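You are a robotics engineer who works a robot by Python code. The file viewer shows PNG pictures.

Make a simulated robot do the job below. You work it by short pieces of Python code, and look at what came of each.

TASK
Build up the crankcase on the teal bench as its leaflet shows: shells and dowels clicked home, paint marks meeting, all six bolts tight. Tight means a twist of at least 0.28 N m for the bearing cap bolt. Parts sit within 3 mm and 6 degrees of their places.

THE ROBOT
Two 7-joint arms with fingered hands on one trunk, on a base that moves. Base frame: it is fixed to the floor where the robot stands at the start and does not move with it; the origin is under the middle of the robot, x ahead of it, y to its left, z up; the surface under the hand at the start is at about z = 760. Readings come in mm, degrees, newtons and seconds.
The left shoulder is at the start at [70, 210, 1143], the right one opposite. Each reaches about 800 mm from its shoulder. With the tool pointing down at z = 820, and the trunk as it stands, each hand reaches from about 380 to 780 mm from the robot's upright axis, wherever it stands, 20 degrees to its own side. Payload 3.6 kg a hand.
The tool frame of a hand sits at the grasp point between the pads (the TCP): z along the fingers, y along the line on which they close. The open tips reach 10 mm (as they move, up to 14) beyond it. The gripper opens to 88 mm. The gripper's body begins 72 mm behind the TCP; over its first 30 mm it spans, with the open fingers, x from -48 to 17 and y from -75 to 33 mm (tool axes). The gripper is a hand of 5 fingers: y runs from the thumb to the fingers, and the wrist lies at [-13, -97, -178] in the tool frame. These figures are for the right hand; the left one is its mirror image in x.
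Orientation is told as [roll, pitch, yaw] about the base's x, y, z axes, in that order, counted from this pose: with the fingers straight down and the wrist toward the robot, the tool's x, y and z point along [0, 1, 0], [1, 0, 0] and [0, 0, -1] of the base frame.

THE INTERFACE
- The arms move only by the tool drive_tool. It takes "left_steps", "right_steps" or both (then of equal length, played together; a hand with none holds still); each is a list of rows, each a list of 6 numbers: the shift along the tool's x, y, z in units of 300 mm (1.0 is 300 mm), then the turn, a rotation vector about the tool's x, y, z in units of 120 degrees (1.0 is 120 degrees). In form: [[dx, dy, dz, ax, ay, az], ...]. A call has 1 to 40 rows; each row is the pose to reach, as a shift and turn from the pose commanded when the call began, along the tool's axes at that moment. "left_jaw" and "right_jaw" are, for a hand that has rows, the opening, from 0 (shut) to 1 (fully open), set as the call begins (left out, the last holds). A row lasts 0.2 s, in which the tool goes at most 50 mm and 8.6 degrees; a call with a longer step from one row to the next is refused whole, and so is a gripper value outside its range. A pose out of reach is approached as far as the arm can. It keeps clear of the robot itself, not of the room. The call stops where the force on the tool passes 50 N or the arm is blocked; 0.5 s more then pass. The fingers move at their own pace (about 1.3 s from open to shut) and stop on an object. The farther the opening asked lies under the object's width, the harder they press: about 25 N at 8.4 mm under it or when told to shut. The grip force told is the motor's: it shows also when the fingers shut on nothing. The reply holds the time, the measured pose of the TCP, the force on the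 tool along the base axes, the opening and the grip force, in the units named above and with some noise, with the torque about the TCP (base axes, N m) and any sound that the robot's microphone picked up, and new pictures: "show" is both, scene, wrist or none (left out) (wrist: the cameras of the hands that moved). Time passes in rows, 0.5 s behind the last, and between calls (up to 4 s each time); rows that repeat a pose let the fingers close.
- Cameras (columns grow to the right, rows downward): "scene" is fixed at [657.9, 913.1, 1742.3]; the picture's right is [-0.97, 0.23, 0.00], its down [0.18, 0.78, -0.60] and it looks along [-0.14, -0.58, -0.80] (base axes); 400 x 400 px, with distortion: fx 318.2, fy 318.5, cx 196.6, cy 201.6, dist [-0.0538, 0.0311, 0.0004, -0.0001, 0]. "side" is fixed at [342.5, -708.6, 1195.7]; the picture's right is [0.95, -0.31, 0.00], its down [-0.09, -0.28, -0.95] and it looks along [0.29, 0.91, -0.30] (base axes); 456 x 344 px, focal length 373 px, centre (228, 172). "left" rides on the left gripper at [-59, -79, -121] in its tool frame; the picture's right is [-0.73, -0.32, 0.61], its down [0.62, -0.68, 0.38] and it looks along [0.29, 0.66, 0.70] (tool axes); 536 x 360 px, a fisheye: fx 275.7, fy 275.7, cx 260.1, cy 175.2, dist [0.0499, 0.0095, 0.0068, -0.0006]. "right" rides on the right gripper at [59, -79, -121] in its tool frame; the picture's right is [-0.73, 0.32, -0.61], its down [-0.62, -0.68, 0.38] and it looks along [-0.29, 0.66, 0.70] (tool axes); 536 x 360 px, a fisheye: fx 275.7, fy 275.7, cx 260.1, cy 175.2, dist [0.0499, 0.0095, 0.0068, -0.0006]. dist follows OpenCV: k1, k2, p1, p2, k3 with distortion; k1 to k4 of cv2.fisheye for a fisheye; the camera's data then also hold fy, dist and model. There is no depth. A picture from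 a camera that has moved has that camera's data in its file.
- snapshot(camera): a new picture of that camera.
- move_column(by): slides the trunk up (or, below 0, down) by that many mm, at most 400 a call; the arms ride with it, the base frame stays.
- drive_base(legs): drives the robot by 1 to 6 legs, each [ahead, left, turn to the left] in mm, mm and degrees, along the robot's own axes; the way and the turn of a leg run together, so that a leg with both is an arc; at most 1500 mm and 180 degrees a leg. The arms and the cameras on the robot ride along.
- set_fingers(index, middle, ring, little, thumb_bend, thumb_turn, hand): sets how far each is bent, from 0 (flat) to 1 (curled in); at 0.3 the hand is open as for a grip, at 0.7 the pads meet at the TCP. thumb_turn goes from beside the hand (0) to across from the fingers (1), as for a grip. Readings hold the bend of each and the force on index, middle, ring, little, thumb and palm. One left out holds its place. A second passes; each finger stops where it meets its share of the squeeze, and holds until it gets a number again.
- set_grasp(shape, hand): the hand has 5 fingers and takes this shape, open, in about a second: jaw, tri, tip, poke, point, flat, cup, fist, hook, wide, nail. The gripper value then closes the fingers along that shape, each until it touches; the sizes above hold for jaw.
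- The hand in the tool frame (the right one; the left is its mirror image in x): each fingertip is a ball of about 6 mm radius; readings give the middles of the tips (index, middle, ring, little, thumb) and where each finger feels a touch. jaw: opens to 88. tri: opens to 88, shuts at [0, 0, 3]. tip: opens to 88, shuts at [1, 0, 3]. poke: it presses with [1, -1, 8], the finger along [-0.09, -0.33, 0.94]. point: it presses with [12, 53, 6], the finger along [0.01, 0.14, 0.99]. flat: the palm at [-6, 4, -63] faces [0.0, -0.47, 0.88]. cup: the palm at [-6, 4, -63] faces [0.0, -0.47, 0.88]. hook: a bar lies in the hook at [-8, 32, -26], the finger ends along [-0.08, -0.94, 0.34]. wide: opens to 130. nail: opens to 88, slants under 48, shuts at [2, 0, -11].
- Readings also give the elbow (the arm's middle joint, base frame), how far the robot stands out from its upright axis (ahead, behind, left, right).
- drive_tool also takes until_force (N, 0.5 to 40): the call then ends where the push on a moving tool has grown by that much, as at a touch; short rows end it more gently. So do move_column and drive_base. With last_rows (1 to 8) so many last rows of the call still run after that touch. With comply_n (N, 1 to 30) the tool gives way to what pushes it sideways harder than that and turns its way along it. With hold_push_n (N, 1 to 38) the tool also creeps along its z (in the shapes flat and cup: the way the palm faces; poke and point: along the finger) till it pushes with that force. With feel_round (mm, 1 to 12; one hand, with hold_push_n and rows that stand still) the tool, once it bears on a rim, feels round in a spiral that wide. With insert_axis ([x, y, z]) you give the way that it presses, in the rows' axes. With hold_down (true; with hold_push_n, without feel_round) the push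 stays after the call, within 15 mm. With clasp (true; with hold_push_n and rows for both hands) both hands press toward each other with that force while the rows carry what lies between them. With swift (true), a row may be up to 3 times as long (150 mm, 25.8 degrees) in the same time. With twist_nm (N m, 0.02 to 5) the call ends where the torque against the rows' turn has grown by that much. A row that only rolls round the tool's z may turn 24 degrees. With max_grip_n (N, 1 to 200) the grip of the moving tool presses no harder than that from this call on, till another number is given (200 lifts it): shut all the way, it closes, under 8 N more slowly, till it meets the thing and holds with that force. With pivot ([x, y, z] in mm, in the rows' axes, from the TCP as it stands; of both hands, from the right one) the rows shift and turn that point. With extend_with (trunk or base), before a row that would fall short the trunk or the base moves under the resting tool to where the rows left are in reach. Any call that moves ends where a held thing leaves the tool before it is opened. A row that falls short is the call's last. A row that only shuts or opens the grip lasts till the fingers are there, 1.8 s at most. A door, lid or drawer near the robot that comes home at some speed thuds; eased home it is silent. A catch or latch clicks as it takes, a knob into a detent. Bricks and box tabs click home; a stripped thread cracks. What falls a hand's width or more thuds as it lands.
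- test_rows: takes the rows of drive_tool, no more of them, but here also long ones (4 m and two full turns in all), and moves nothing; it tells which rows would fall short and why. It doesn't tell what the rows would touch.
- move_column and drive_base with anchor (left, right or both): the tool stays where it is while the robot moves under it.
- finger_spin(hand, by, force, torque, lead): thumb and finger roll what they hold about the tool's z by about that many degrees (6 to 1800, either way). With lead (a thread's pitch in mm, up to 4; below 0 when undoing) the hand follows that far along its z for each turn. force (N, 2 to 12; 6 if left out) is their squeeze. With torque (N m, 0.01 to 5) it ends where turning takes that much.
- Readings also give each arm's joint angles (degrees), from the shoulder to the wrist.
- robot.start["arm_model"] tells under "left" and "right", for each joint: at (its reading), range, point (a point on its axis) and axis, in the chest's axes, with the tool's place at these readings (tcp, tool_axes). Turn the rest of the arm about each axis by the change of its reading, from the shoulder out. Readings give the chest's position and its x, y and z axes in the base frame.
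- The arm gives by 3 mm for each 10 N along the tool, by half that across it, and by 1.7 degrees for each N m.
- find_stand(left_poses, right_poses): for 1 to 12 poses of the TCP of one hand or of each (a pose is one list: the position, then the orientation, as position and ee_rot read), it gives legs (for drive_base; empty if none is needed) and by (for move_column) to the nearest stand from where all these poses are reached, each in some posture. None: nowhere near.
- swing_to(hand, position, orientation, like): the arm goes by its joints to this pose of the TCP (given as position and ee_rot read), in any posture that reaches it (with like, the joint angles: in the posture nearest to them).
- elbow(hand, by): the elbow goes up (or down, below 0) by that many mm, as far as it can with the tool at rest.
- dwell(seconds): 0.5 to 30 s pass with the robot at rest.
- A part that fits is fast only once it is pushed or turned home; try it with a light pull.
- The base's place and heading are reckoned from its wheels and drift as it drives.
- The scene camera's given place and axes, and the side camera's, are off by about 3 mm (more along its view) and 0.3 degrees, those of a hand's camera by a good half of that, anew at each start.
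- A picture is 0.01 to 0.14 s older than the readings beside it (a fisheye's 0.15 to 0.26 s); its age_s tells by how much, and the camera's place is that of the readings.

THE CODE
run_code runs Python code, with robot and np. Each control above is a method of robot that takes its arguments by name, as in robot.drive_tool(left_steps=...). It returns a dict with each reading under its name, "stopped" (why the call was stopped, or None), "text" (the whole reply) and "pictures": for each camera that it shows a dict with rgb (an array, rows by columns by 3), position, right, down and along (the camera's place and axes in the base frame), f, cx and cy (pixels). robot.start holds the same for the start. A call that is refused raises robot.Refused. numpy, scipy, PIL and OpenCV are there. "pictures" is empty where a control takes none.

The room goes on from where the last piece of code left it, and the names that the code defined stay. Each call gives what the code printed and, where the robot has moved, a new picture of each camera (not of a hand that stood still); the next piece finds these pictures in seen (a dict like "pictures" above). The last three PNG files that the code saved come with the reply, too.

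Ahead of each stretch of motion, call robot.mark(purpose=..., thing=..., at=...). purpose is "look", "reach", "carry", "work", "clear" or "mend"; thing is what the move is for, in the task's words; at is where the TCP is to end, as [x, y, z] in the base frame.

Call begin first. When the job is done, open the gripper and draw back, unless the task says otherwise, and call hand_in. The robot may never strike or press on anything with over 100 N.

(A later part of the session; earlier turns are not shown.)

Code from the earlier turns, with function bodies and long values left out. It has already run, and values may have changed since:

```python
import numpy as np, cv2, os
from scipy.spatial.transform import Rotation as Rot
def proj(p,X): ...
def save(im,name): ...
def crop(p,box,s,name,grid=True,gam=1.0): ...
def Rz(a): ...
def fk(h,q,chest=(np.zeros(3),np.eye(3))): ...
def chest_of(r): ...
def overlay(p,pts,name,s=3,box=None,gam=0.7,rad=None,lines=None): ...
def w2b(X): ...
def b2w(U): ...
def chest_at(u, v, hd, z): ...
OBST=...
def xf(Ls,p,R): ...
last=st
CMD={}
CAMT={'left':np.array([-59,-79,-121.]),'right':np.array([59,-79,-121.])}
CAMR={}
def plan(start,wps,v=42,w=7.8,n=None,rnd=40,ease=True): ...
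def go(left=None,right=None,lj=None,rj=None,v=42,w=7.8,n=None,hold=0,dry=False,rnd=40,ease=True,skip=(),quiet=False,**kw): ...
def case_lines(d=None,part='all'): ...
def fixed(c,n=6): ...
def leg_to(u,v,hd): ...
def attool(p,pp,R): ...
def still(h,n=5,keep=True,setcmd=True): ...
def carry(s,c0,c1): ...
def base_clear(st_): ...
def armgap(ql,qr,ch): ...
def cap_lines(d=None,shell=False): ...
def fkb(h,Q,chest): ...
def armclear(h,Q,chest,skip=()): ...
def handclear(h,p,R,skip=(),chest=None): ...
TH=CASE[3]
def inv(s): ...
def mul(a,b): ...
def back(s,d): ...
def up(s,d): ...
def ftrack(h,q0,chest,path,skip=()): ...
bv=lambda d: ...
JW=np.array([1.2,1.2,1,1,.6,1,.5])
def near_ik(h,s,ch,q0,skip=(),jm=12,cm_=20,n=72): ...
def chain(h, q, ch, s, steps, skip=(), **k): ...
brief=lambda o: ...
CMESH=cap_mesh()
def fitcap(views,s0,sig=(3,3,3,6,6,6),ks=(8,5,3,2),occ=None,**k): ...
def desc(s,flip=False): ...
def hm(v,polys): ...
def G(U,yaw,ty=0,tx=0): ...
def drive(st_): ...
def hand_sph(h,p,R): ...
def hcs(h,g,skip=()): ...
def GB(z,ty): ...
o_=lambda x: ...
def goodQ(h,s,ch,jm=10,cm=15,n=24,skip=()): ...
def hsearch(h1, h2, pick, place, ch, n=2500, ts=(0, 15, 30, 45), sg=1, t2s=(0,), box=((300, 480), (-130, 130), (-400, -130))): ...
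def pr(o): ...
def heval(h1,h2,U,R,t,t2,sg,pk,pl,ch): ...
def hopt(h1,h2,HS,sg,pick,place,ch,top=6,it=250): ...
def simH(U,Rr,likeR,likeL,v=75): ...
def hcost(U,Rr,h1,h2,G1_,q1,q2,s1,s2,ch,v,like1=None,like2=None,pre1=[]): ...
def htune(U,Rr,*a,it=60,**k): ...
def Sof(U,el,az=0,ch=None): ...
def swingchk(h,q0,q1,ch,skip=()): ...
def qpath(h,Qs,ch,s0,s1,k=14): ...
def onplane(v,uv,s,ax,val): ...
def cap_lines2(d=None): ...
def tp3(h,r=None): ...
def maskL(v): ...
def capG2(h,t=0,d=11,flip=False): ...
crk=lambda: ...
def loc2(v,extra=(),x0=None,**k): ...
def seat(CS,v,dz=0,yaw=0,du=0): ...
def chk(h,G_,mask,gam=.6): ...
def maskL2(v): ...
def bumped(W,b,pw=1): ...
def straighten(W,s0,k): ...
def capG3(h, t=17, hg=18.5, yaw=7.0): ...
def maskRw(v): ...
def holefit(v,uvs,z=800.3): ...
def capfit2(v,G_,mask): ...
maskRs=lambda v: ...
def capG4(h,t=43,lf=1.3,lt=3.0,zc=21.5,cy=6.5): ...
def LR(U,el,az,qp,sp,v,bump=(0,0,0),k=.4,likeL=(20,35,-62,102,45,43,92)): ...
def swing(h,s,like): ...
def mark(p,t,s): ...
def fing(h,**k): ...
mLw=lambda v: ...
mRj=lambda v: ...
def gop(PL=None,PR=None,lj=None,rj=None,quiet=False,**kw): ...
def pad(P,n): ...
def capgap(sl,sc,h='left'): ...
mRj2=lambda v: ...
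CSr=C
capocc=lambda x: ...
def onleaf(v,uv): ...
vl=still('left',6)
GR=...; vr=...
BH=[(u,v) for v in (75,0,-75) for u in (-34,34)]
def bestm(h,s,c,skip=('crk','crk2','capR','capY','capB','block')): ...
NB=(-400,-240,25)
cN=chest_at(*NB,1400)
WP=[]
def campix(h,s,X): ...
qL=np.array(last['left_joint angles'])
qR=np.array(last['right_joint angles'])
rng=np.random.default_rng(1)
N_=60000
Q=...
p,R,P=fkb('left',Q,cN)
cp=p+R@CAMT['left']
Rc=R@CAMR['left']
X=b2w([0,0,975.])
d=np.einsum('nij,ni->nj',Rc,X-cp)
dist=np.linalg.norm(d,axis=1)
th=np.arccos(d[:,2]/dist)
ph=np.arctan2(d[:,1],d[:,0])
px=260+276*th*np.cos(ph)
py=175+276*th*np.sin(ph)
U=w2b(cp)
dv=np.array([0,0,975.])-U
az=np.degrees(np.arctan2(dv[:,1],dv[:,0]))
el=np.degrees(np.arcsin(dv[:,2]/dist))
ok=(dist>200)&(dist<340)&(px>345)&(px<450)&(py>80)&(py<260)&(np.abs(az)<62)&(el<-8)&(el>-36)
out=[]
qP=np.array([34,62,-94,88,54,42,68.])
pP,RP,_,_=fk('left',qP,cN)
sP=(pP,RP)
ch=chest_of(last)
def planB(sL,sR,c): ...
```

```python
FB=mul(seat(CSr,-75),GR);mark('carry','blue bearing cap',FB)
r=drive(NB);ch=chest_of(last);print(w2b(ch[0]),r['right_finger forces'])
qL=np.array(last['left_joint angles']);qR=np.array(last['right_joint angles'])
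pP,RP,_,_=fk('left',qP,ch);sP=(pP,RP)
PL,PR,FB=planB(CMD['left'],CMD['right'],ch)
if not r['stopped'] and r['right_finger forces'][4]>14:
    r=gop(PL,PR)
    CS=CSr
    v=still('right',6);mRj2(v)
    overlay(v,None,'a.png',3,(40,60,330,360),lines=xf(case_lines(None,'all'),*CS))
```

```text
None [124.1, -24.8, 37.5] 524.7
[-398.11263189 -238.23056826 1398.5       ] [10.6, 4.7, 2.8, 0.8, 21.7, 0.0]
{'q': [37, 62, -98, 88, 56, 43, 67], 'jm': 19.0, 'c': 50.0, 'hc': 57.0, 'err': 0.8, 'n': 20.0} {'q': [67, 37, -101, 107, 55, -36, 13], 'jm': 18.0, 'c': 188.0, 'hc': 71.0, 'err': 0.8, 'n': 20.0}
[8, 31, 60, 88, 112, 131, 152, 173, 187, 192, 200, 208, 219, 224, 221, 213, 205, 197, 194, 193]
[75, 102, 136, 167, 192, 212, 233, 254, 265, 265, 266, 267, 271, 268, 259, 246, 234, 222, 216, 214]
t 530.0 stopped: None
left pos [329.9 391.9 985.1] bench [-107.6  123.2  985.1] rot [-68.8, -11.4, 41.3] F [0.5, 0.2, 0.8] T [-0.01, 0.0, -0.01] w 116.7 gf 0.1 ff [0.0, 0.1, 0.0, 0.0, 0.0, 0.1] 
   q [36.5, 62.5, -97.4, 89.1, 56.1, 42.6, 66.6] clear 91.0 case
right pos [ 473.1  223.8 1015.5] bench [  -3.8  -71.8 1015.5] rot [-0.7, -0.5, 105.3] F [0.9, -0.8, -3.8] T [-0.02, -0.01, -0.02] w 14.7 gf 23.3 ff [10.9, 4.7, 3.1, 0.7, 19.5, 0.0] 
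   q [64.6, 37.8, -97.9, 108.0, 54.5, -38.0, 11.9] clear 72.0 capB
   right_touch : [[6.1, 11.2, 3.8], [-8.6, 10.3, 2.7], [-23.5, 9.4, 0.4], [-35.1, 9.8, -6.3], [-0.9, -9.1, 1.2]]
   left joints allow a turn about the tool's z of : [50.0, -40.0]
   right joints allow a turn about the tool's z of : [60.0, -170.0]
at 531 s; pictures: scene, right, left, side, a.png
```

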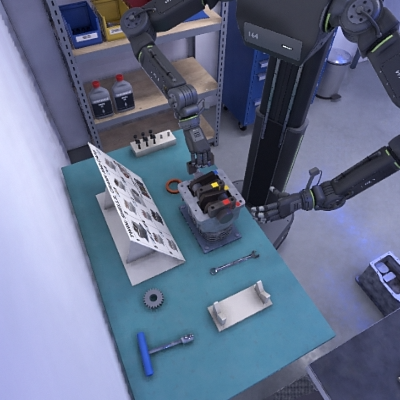

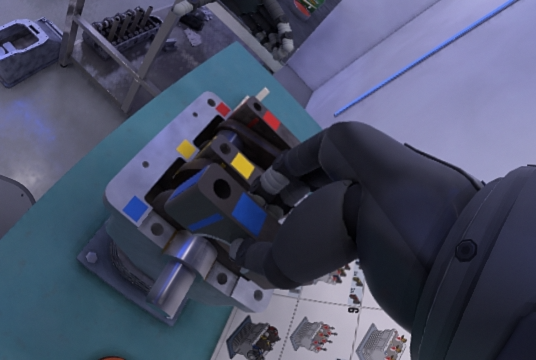

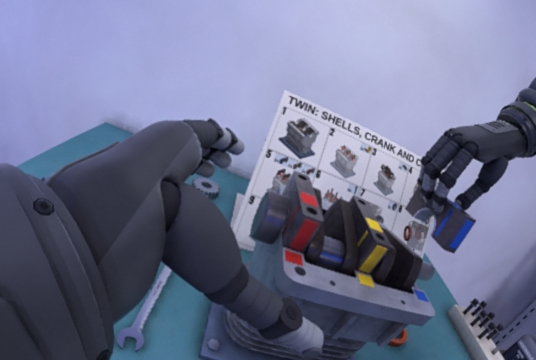

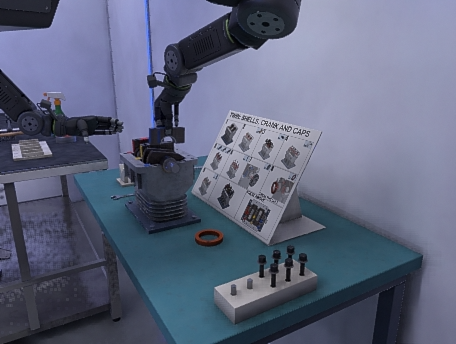

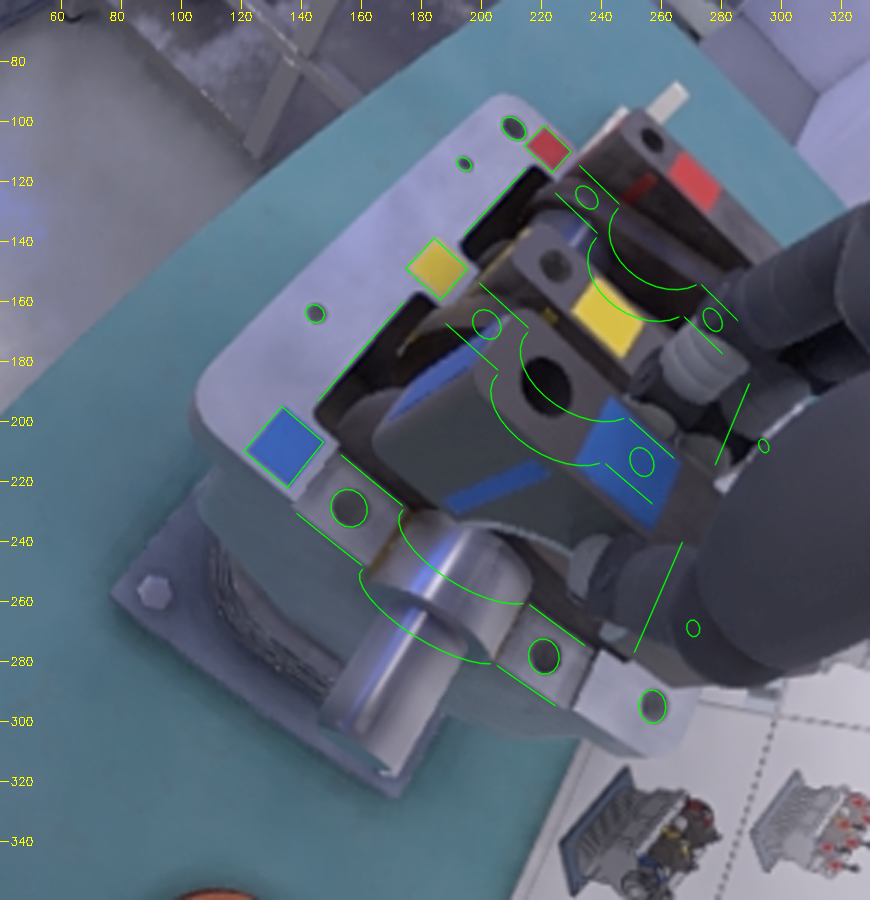

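```python
Gi,C,v=chk('right',inv(GR),mRj2)
go(right=[mul(seat(C,-75,37),inv(Gi))],v=12,until_force=3)
Gi,C,v=chk('right',Gi,mRj2)
```

```text
fit [-0.98 -0.47  0.23 -0.24  3.78  0.69] sd [0.23 0.49 0.55 0.52 0.39 0.51] [(102, 0.28)]
fit [460.76 296.59 930.4   12.7 ] sd [0.1  0.18 0.3  0.08] [(190, 0.16)]
cap in case [ -0.84 -74.88  55.19] [ 0.6  3.8 -0.3]
tips [[-10.8, 13.9, 26.3], [4.3, 14.7, 27.3], [18.5, 14.9, 31.7], [29.8, 11.7, 42.9], [-2.7, -12.5, 27.4]] [0.37, 0.22, -3.78]
t 531.9 stopped: None
right pos [472.7 221.7 997.3] bench [ -4.7 -73.7 997.3] rot [-4.7, -0.4, 104.9] F [-1.1, 0.2, -3.2] T [0.01, 0.01, -0.01] w 14.8 gf 23.6 ff [10.3, 5.0, 2.6, 0.7, 18.8, 0.0] 
   q [60.9, 37.1, -97.2, 108.1, 44.4, -39.0, 16.0] clear 55.0 capB
   right_touch : [[5.5, 11.1, 2.8], [-9.5, 9.4, 3.5], [-22.8, 9.8, 0.6], [-35.1, 10.9, -5.5], [-0.2, -9.9, 0.7]]
   right joints allow a turn about the tool's z of : [50.0, -180.0]
fit [-0.21 -0.04  0.36  0.68 -0.15 -0.34] sd [0.23 0.49 0.55 0.55 0.36 0.5 ] [(100, 0.26)]
fit [461.08 296.19 930.12  12.64] sd [0.09 0.2  0.3  0.08] [(165, 0.15)]
cap in case [ -0.43 -75.11  38.33] [-0.1 -0.2  0.6]
tips [[-10.6, 14.2, 25.8], [4.5, 15.0, 26.7], [17.2, 13.8, 32.3], [29.6, 11.5, 42.7], [-3.8, -12.3, 27.6]] [-0.1, 0.58, -3.91]
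at 532 s; pictures: scene, right, side, a.png
```

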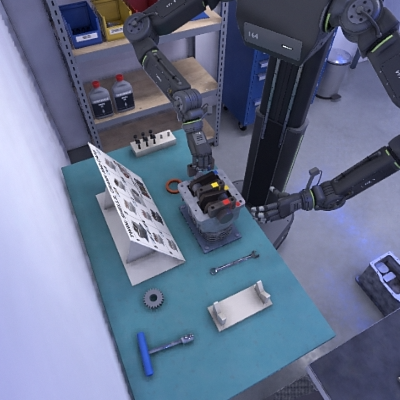

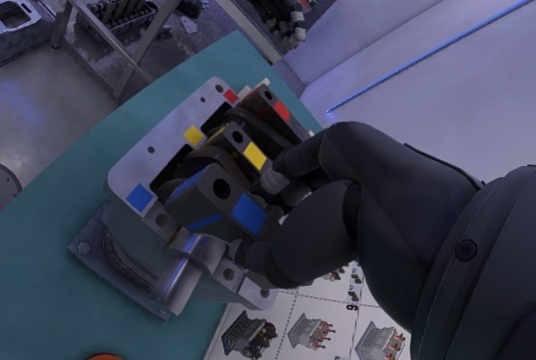

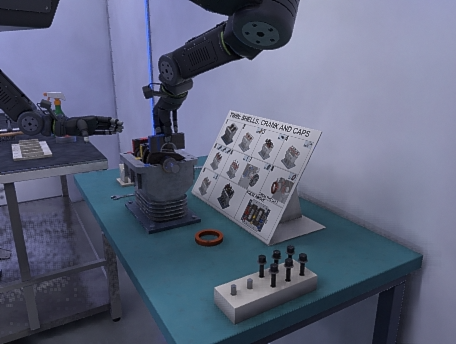

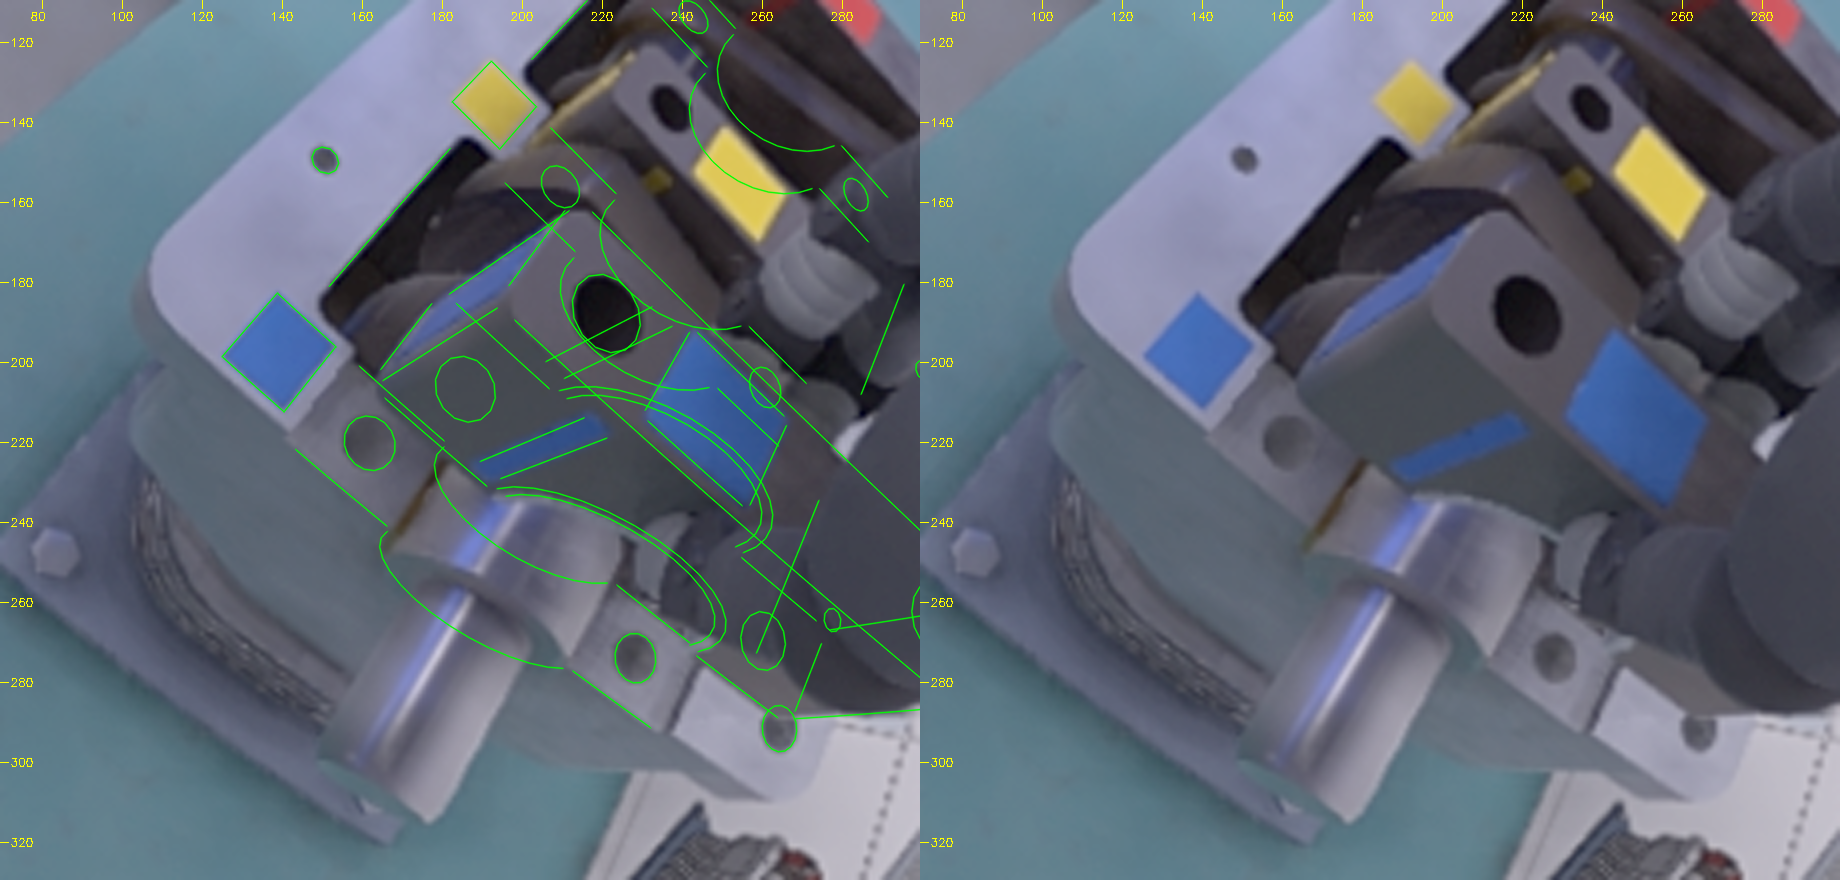

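```python
t0=(CMD['right'][0]+C[1]@[.3,0,0],CMD['right'][1]);r=go(right=[up(t0,-29.5)],v=4.5,rnd=2,ease=False,until_force=3)
Gi,C,v=chk('right',Gi,mRj2)
E=mul(inv(C),mul(v['tool'],Gi));print(E[0])
```

```text
t 534.7 stopped: stopped in row 7 (right hand): the force on the tool changed by as much as was asked; the commanded pose now lies on the row's line, as far along as the tool got
right pos [473.5 222.1 969.5] bench [ -3.8 -73.5 969.5] rot [-4.7, -0.4, 104.9] F [0.8, -0.1, -2.4] T [0.0, 0.03, -0.03] w 15.1 gf 24.1 ff [11.6, 4.7, 2.4, 0.8, 18.8, 0.0] 
   q [57.9, 35.6, -97.8, 103.6, 42.6, -36.0, 14.9] clear 27.0 capB
   right_touch : [[5.5, 10.4, 2.5], [-9.6, 10.2, 3.9], [-21.8, 8.8, -0.8], [-34.6, 9.2, -6.1], [1.2, -9.8, 0.7]]
   right joints allow a turn about the tool's z of : [60.0, -20.0]
   stopped in row 7 (right hand) : the force on the tool changed by as much as was asked; the commanded pose now lies on the row's line, as far along as the tool got
fit [-2.55 -0.94  0.05 -0.9   2.72  0.65] sd [0.29 0.49 0.57 0.45 0.45 0.54] [(101, 0.33)]
fit [460.65 296.51 929.99  12.7 ] sd [0.11 0.31 0.34 0.09] [(123, 0.13)]
cap in case [ -1.79 -76.22  10.31] [ 0.5  2.4 -0.4]
tips [[-9.1, 14.9, 25.6], [5.9, 15.5, 27.2], [18.4, 14.0, 33.4], [29.2, 11.1, 44.5], [-2.7, -11.8, 27.3]] [0.4, 0.24, -3.65]
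[ -1.78588457 -76.22066037  10.31084708]
at 535 s; pictures: scene, right, side, a.png
```

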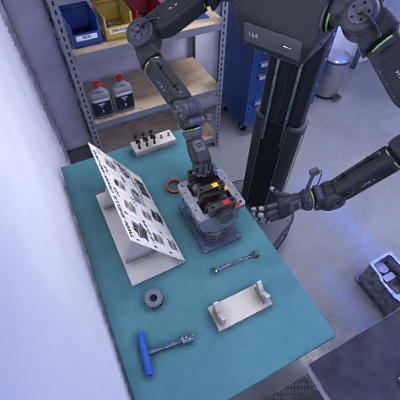

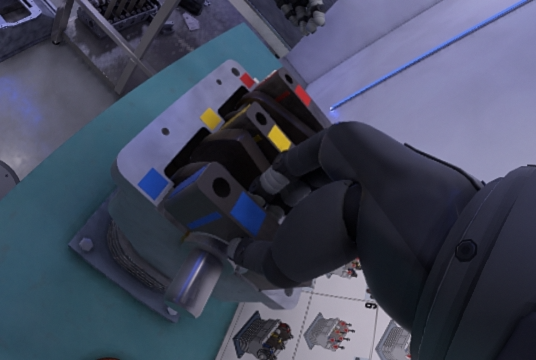

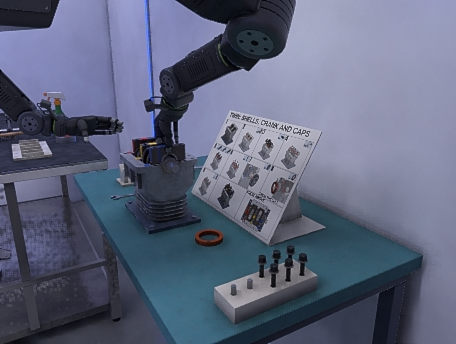

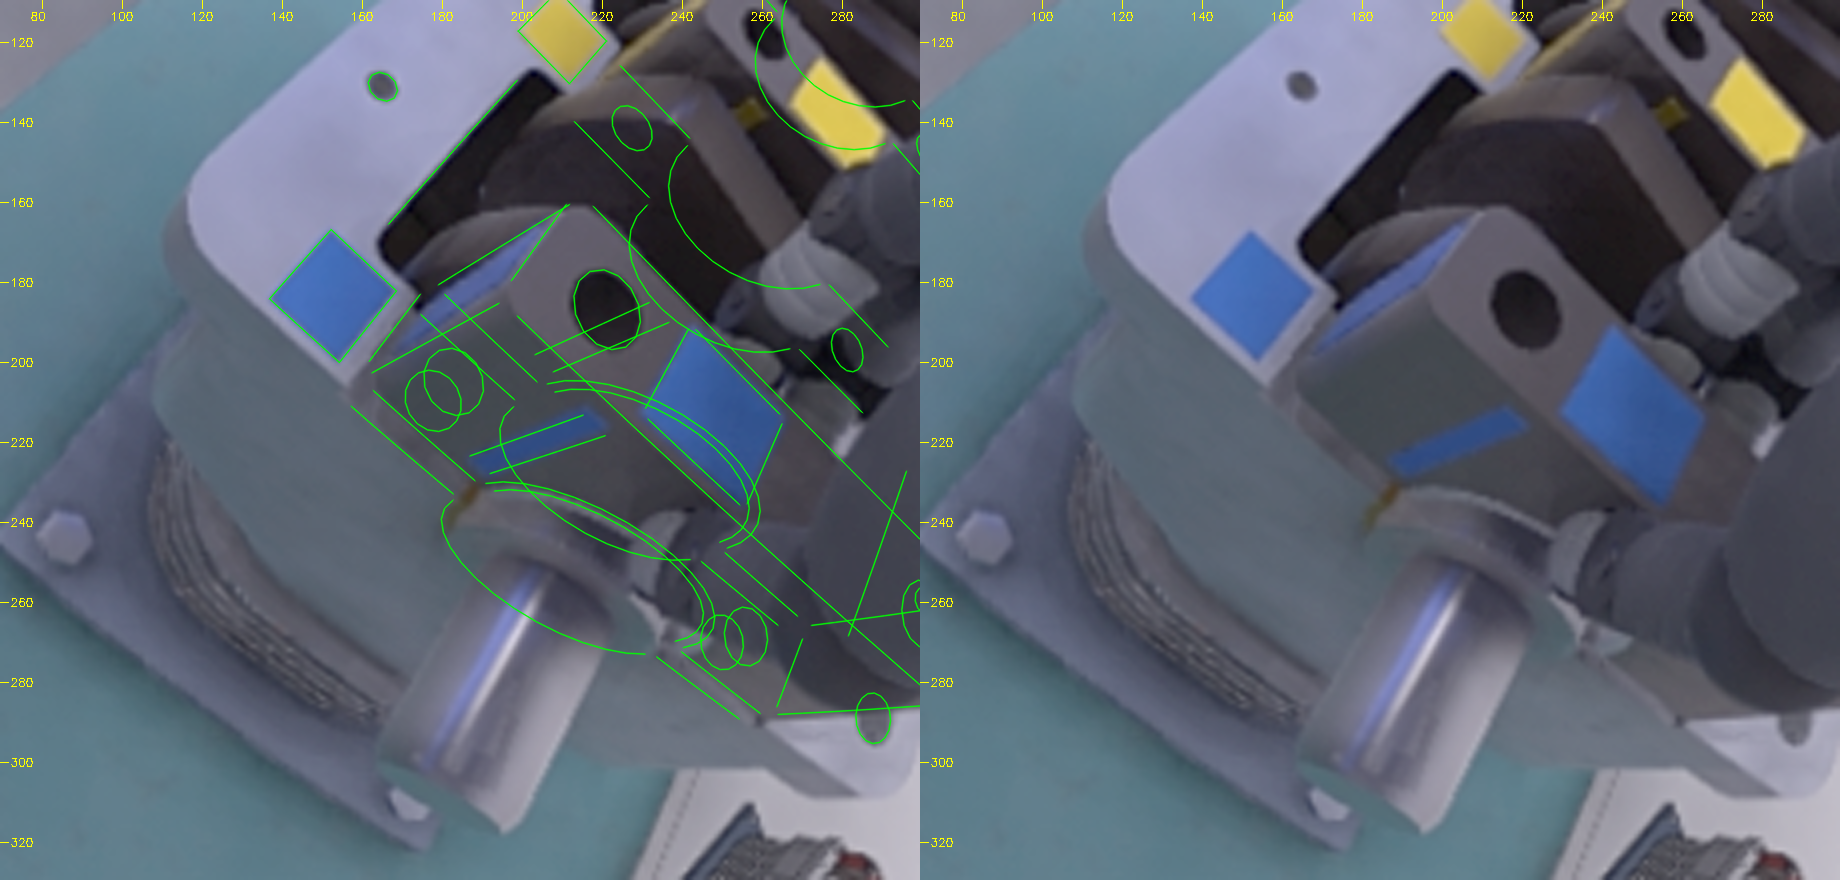

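```python
t0=(CMD['right'][0]+C[1]@[.9,1.0,0],CMD['right'][1])
r=gop(PR=[t0]*4,rj=.08,max_grip_n=3.2)
Gs=mul(inv(t0),seat(C,-75,0.3))
Gi2,C,v=chk('right',Gs,mRj2);print(last['right_finger forces'],last['right_gripper_width'])
```

```text
t 536.6 stopped: None
right pos [473.2 222.4 970. ] bench [ -4.  -73.1 970. ] rot [-4.7, -0.5, 105.0] F [-0.1, -0.4, -0.8] T [-0.04, 0.0, -0.01] w 19.0 gf 3.9 ff [1.1, 0.6, 0.2, 0.0, 2.3, 0.1] 
   q [58.0, 35.6, -97.7, 103.5, 42.6, -35.9, 14.9] clear 28.0 crk
   left_mean force : [-0.15, -0.09, -0.2]
   right_mean force : [-0.25, -0.07, -2.36]
   right_touch : [[4.0, 11.2, 3.8], [-8.8, 10.1, 4.3], None, None, [-0.4, -10.2, 2.9]]
   right joints allow a turn about the tool's z of : [60.0, -20.0]
fit [ 0.31 -1.71  1.28 -2.46  0.73 -2.69] sd [0.28 0.44 0.53 0.55 0.43 0.42] [(122, 0.37)]
fit [461.13 296.64 930.07  12.7 ] sd [0.1  0.3  0.33 0.09] [(122, 0.13)]
cap in case [ -0.69 -77.04   1.82] [-2.7  0.7 -2.4]
tips [[-8.2, 15.4, 36.0], [4.5, 17.9, 37.4], [19.0, 16.1, 41.3], [31.3, 13.8, 52.4], [-2.4, -14.9, 35.6]] [-1.31, -0.78, -0.68]
[1.6, 0.6, 0.0, 0.1, 3.0, 0.0] 19.6
at 537 s; pictures: scene, right, side, a.png
```

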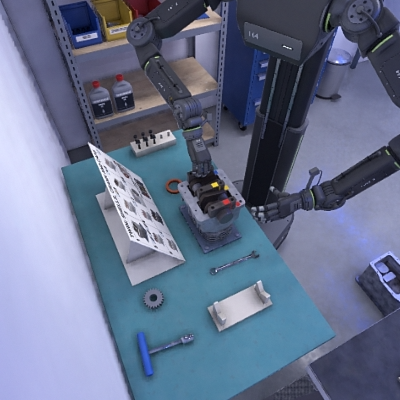

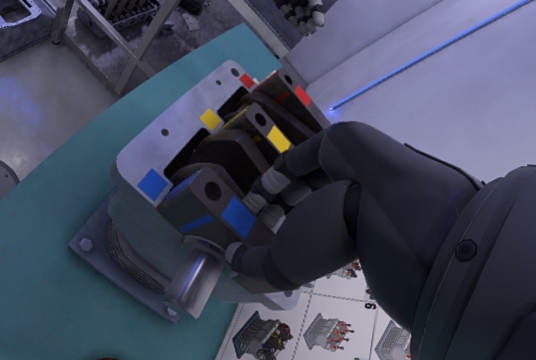

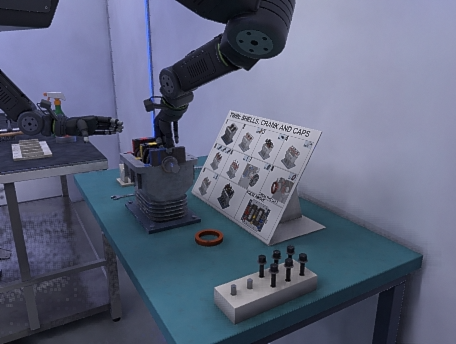

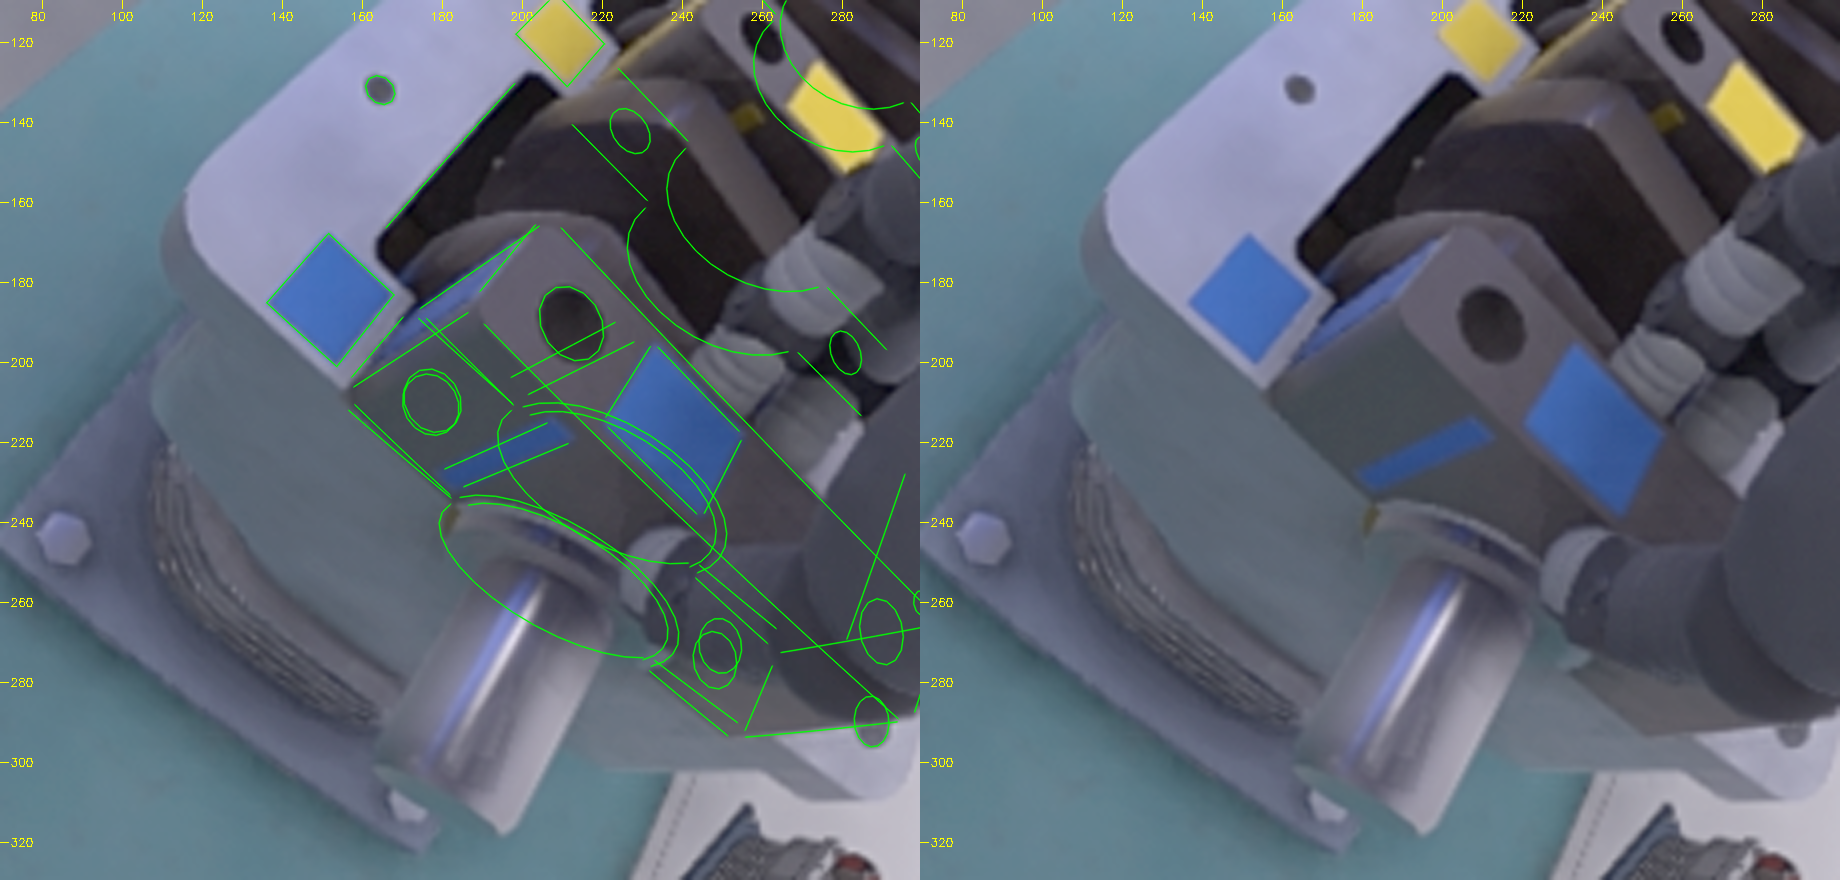

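```python
vl=still('left',8);vr=v
hm(vl,[[(0,100),(245,115),(245,180),(215,180),(255,260),(330,320),(330,360),(0,360)]])
xL=loc2(vl,[np.concatenate([CMESH*[.985,.93,1]@C[1].T+seat(C,vv_)[0] for vv_ in (-75,0,75)])],x0=np.r_[C[0],TH],ks=(6,4,3,2,1.5));CL=(xL[:3].copy(),Rz(xL[3]))
Ls=xf(case_lines(None,'flange'),*CL)
for vv_ in (-75,0,75): Ls+=xf(cap_lines(),*seat(CL,vv_))
save(np.hstack([overlay(vl,None,None,5,(270,160,470,330),lines=Ls),crop(vl,(270,160,470,330),5,None,gam=.6)]),'a.png')
```

```text
fit [462.07 299.16 928.86  12.5 ] sd [0.63 0.33 0.42 0.17] [(119, 0.14)]
at 537 s; pictures: a.png
```

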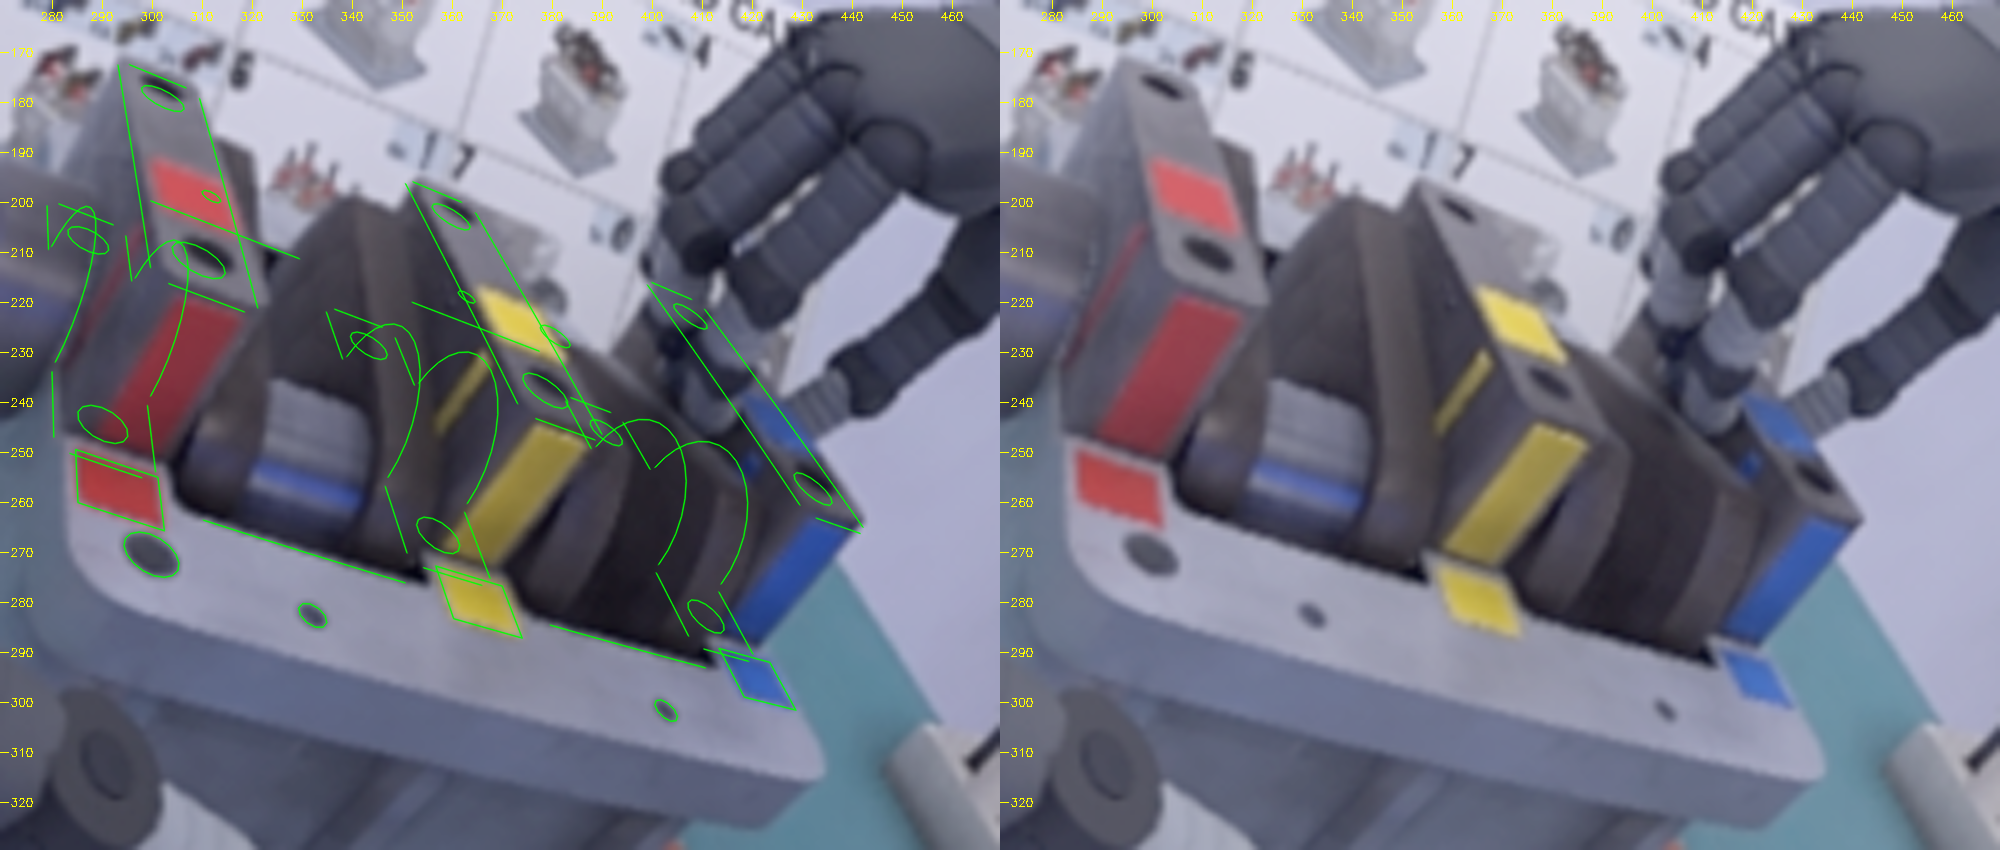

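```python
s0=CMD['right'];cc=seat(C,-77)[0]
def rotab(s,c,a,d): return (c+Rz(a)@(s[0]-c)+d,Rz(a)@s[1])
P=[s0,s0,up(s0,1.3)]+[rotab(up(s0,1.3),cc,2.2*k,C[1]@[0.4*k,2.0*k,0]) for k in (.33,.66,1,1)]+[rotab(up(s0,-.2),cc,2.2,C[1]@[.4,2.0,0])]*2
mark('work','blue bearing cap',P[-1])
r=gop(PR=P,rj=.08,max_grip_n=7)
Gs=mul(inv(P[-1]),seat(C,-75,0.5))
Gi2,C,v=chk('right',Gs,mRj2);print(last['right_finger forces'],last['right_gripper_width'])
```

```text
t 539.0 stopped: None
right pos [473.7 225.8 970.2] bench [ -2.8 -69.9 970.2] rot [-4.7, -0.4, 106.7] F [-1.0, -2.1, 2.2] T [0.03, 0.01, 0.0] w 16.8 gf 7.2 ff [3.1, 1.1, 0.4, 0.1, 6.1, 0.1] 
   q [59.3, 35.2, -98.8, 102.9, 45.3, -35.1, 12.3] clear 29.0 capB
   right_touch : [[5.1, 11.5, 4.0], [-8.9, 9.9, 3.4], [-21.4, 9.3, 3.1], None, [-0.4, -10.1, 3.9]]
   right joints allow a turn about the tool's z of : [60.0, -180.0]
fit [-0.46 -0.39  0.41 -2.33  0.58  0.24] sd [0.23 0.32 0.52 0.42 0.35 0.32] [(122, 0.34)]
fit [460.75 296.81 929.48  12.91] sd [0.1  0.28 0.33 0.09] [(128, 0.14)]
cap in case [ -0.63 -76.23   2.21] [-0.3  0.6 -2.4]
tips [[-7.7, 15.9, 36.7], [5.2, 15.6, 37.5], [18.8, 15.2, 42.2], [31.8, 13.8, 53.0], [-3.2, -12.1, 36.5]] [-1.15, -1.97, 2.49]
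[3.1, 1.0, 0.8, 0.1, 6.2, 0.1] 16.8
at 540 s; pictures: scene, side, a.png
```

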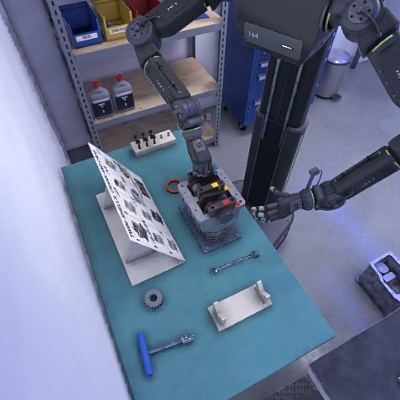

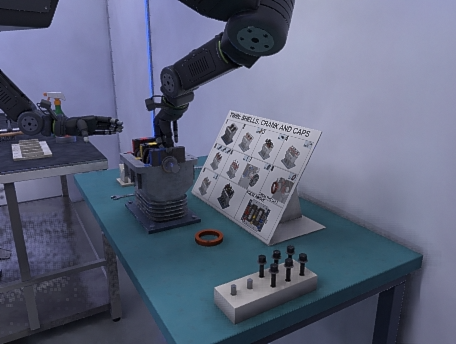

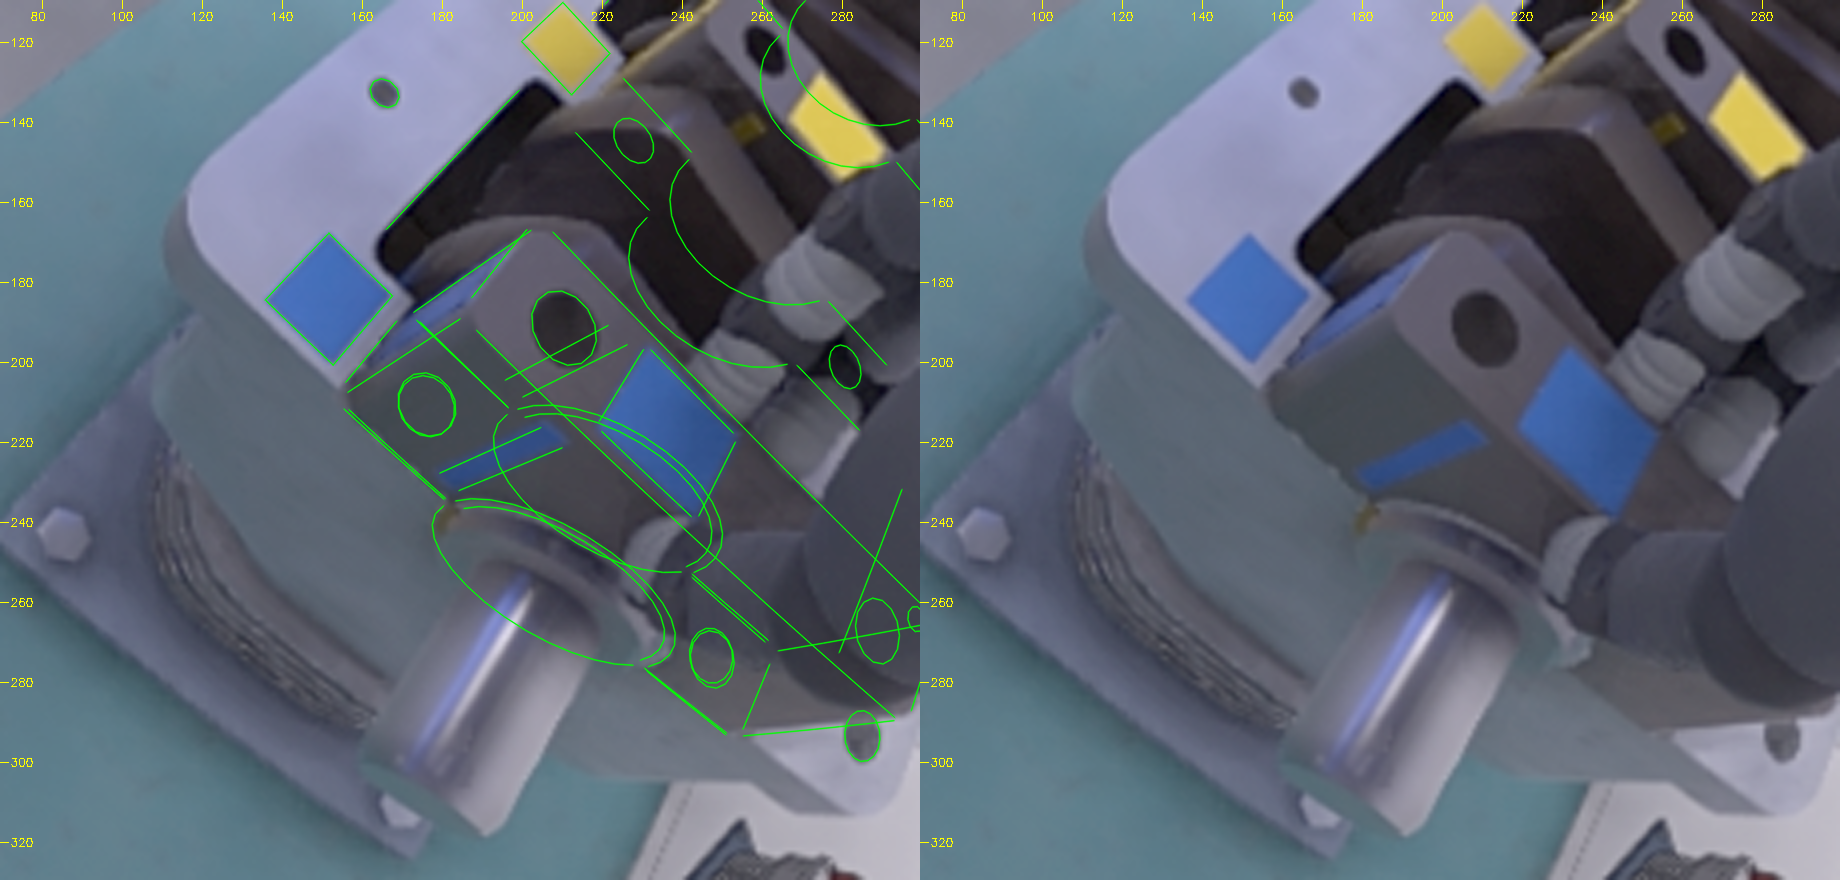

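```python
s0=CMD['right'];mark('clear','blue bearing cap',up(s0,45))
r=gop(PR=[s0,s0]+plan(s0,[up(s0,45)],v=20),rj=.36,max_grip_n=200)
v=still('right',8);mRj(v)
capsocc=lambda C:np.concatenate([CMESH*[.985,.93,1]@C[1].T+seat(C,vv_)[0] for vv_ in (-75,0,75)])
x=loc2(v,[capsocc(C)],x0=np.r_[C[0],TH],ks=(4,3,2,1.5));C=(x[:3].copy(),Rz(x[3]));Ls=xf(case_lines(None,'flange'),*C)
for vv_ in (-75,0,75):
    oth=np.concatenate([crk()]+[CMESH@C[1].T+seat(C,w_)[0] for w_ in (-75,0,75) if w_!=vv_])
    s,L_,_=fitcap([v],seat(C,vv_,.3),sig=(1,2,2,2,1,3),ks=(4,3,2,1.5),occ=oth,verbose=False);E=mul(inv(C),s);print(vv_,E[0].round(2),Rot.from_matrix(E[1]).as_euler('ZYX',degrees=True).round(1))
    Ls+=xf(cap_lines2(),*seat(C,vv_))
save(np.hstack([overlay(v,None,None,4,(100,90,330,320),lines=Ls,gam=.6),crop(v,(100,90,330,320),4,None,gam=.6)]),'a.png')
```

```text
t 542.9 stopped: None
right pos [ 473.4  225.4 1014. ] bench [  -3.2  -70.3 1014. ] rot [-4.4, -0.4, 107.1] F [0.8, -0.5, -0.6] T [-0.01, -0.03, -0.02] w 30.2 gf 0.0 ff [0.0, 0.0, 0.1, 0.0, 0.0, 0.0] 
   q [63.5, 37.3, -97.1, 108.9, 49.5, -39.4, 12.3] clear 71.0 capB
   right joints allow a turn about the tool's z of : [60.0, -180.0]
fit [461.14 295.88 930.28  12.7 ] sd [0.11 0.24 0.37 0.09] [(136, 0.14)]
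-75 [ -0.43 -75.4    1.  ] [-0.   0.7 -0.8]
0 [-0.64 -0.34  1.08] [-0.7  0.7  0.5]
75 [-0.14 75.49  0.74] [1.5 0.  0.1]
at 543 s; pictures: scene, right, side, a.png
```

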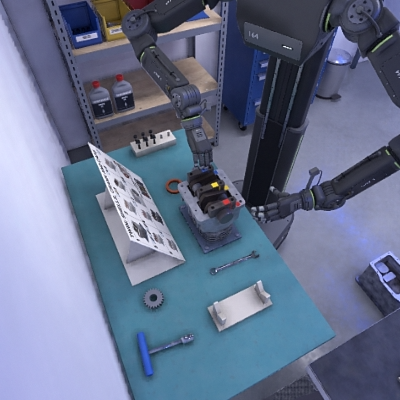

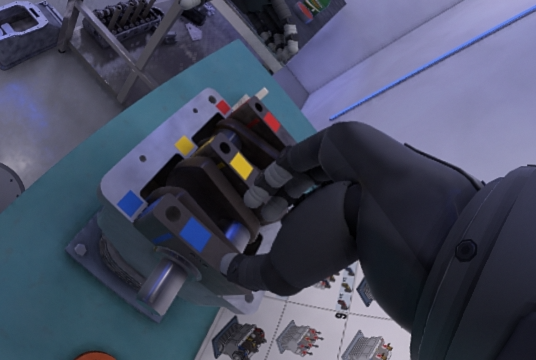

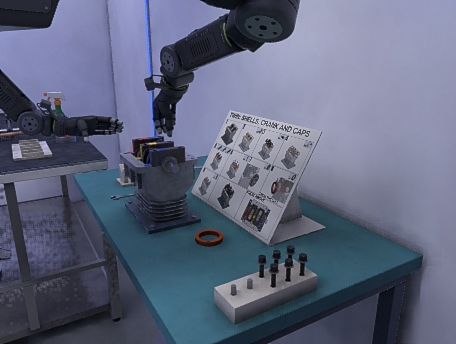

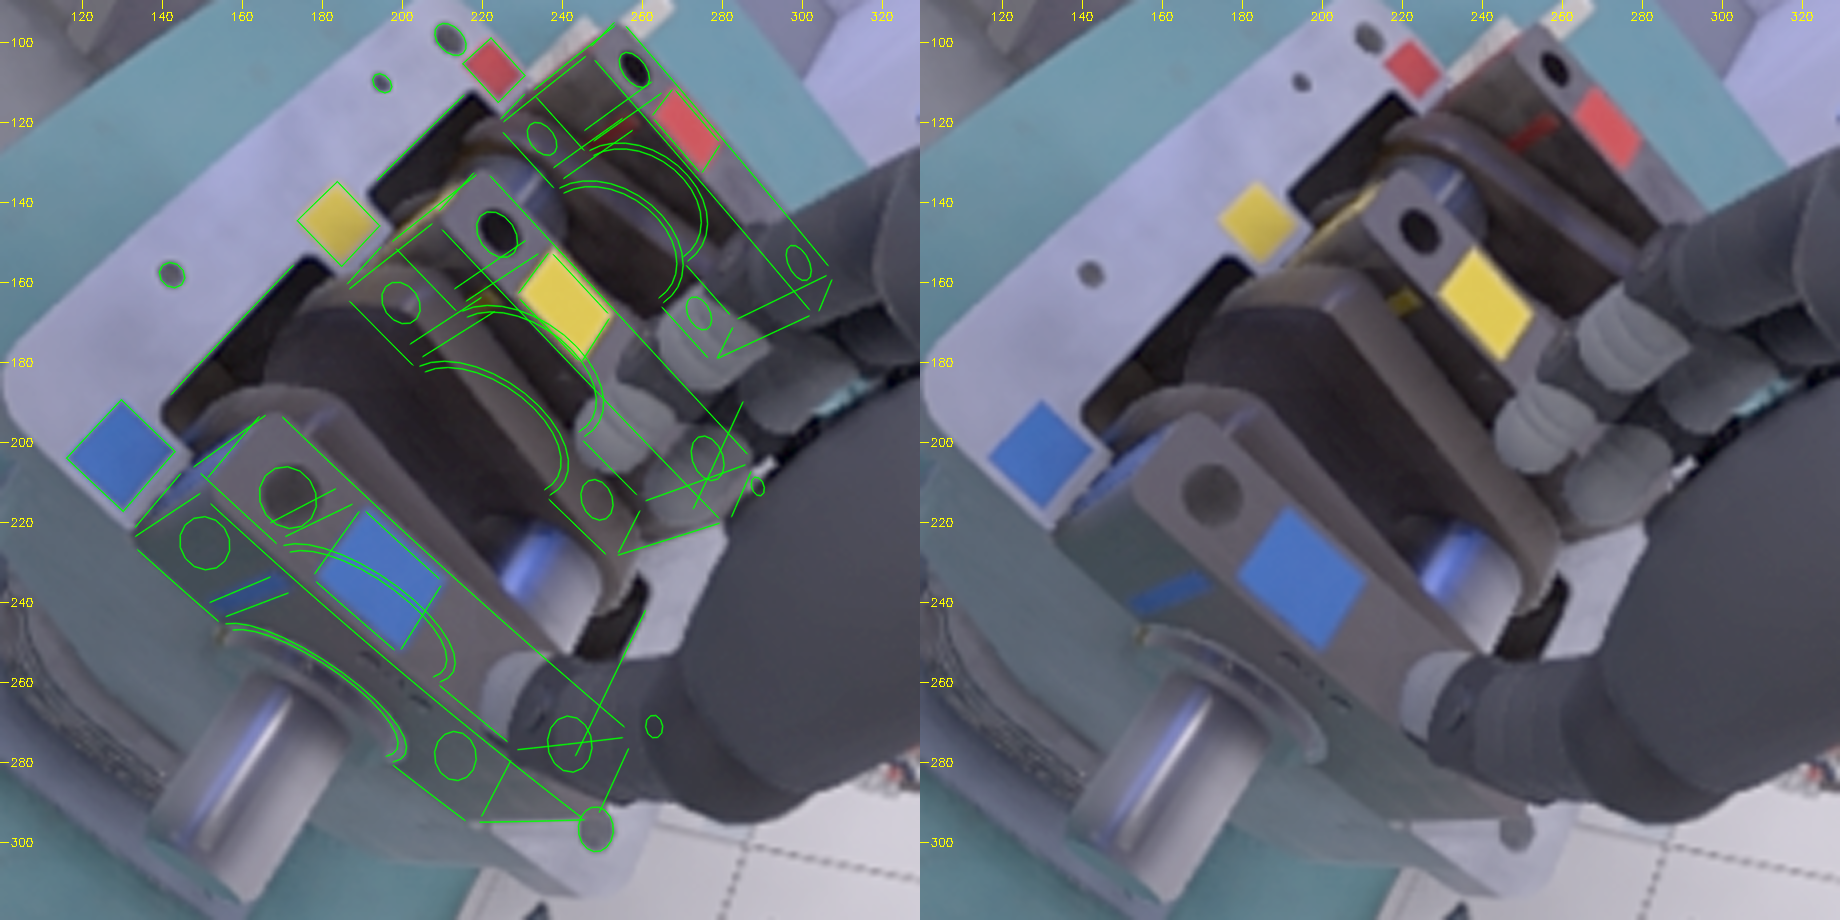

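```python
CS=C;CSr=C
sd=fixed('side',12);sc=fixed('scene',12)
a=crop(sd,(205,235,330,330),9,None,gam=.8);b=crop(sc,(120,115,190,168),14,None,gam=.8)
save(a,'a.png');save(b,'b.png')
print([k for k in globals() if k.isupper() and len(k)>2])
```

```text
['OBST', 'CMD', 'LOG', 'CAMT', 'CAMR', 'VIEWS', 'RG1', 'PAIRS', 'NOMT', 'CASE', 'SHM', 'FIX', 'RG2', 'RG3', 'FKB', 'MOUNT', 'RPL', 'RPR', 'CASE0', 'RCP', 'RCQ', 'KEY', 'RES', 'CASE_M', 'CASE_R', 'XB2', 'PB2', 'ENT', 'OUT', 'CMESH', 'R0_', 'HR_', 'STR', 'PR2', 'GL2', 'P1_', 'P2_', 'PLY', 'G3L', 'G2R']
at 543 s; pictures: a.png, b.png
```

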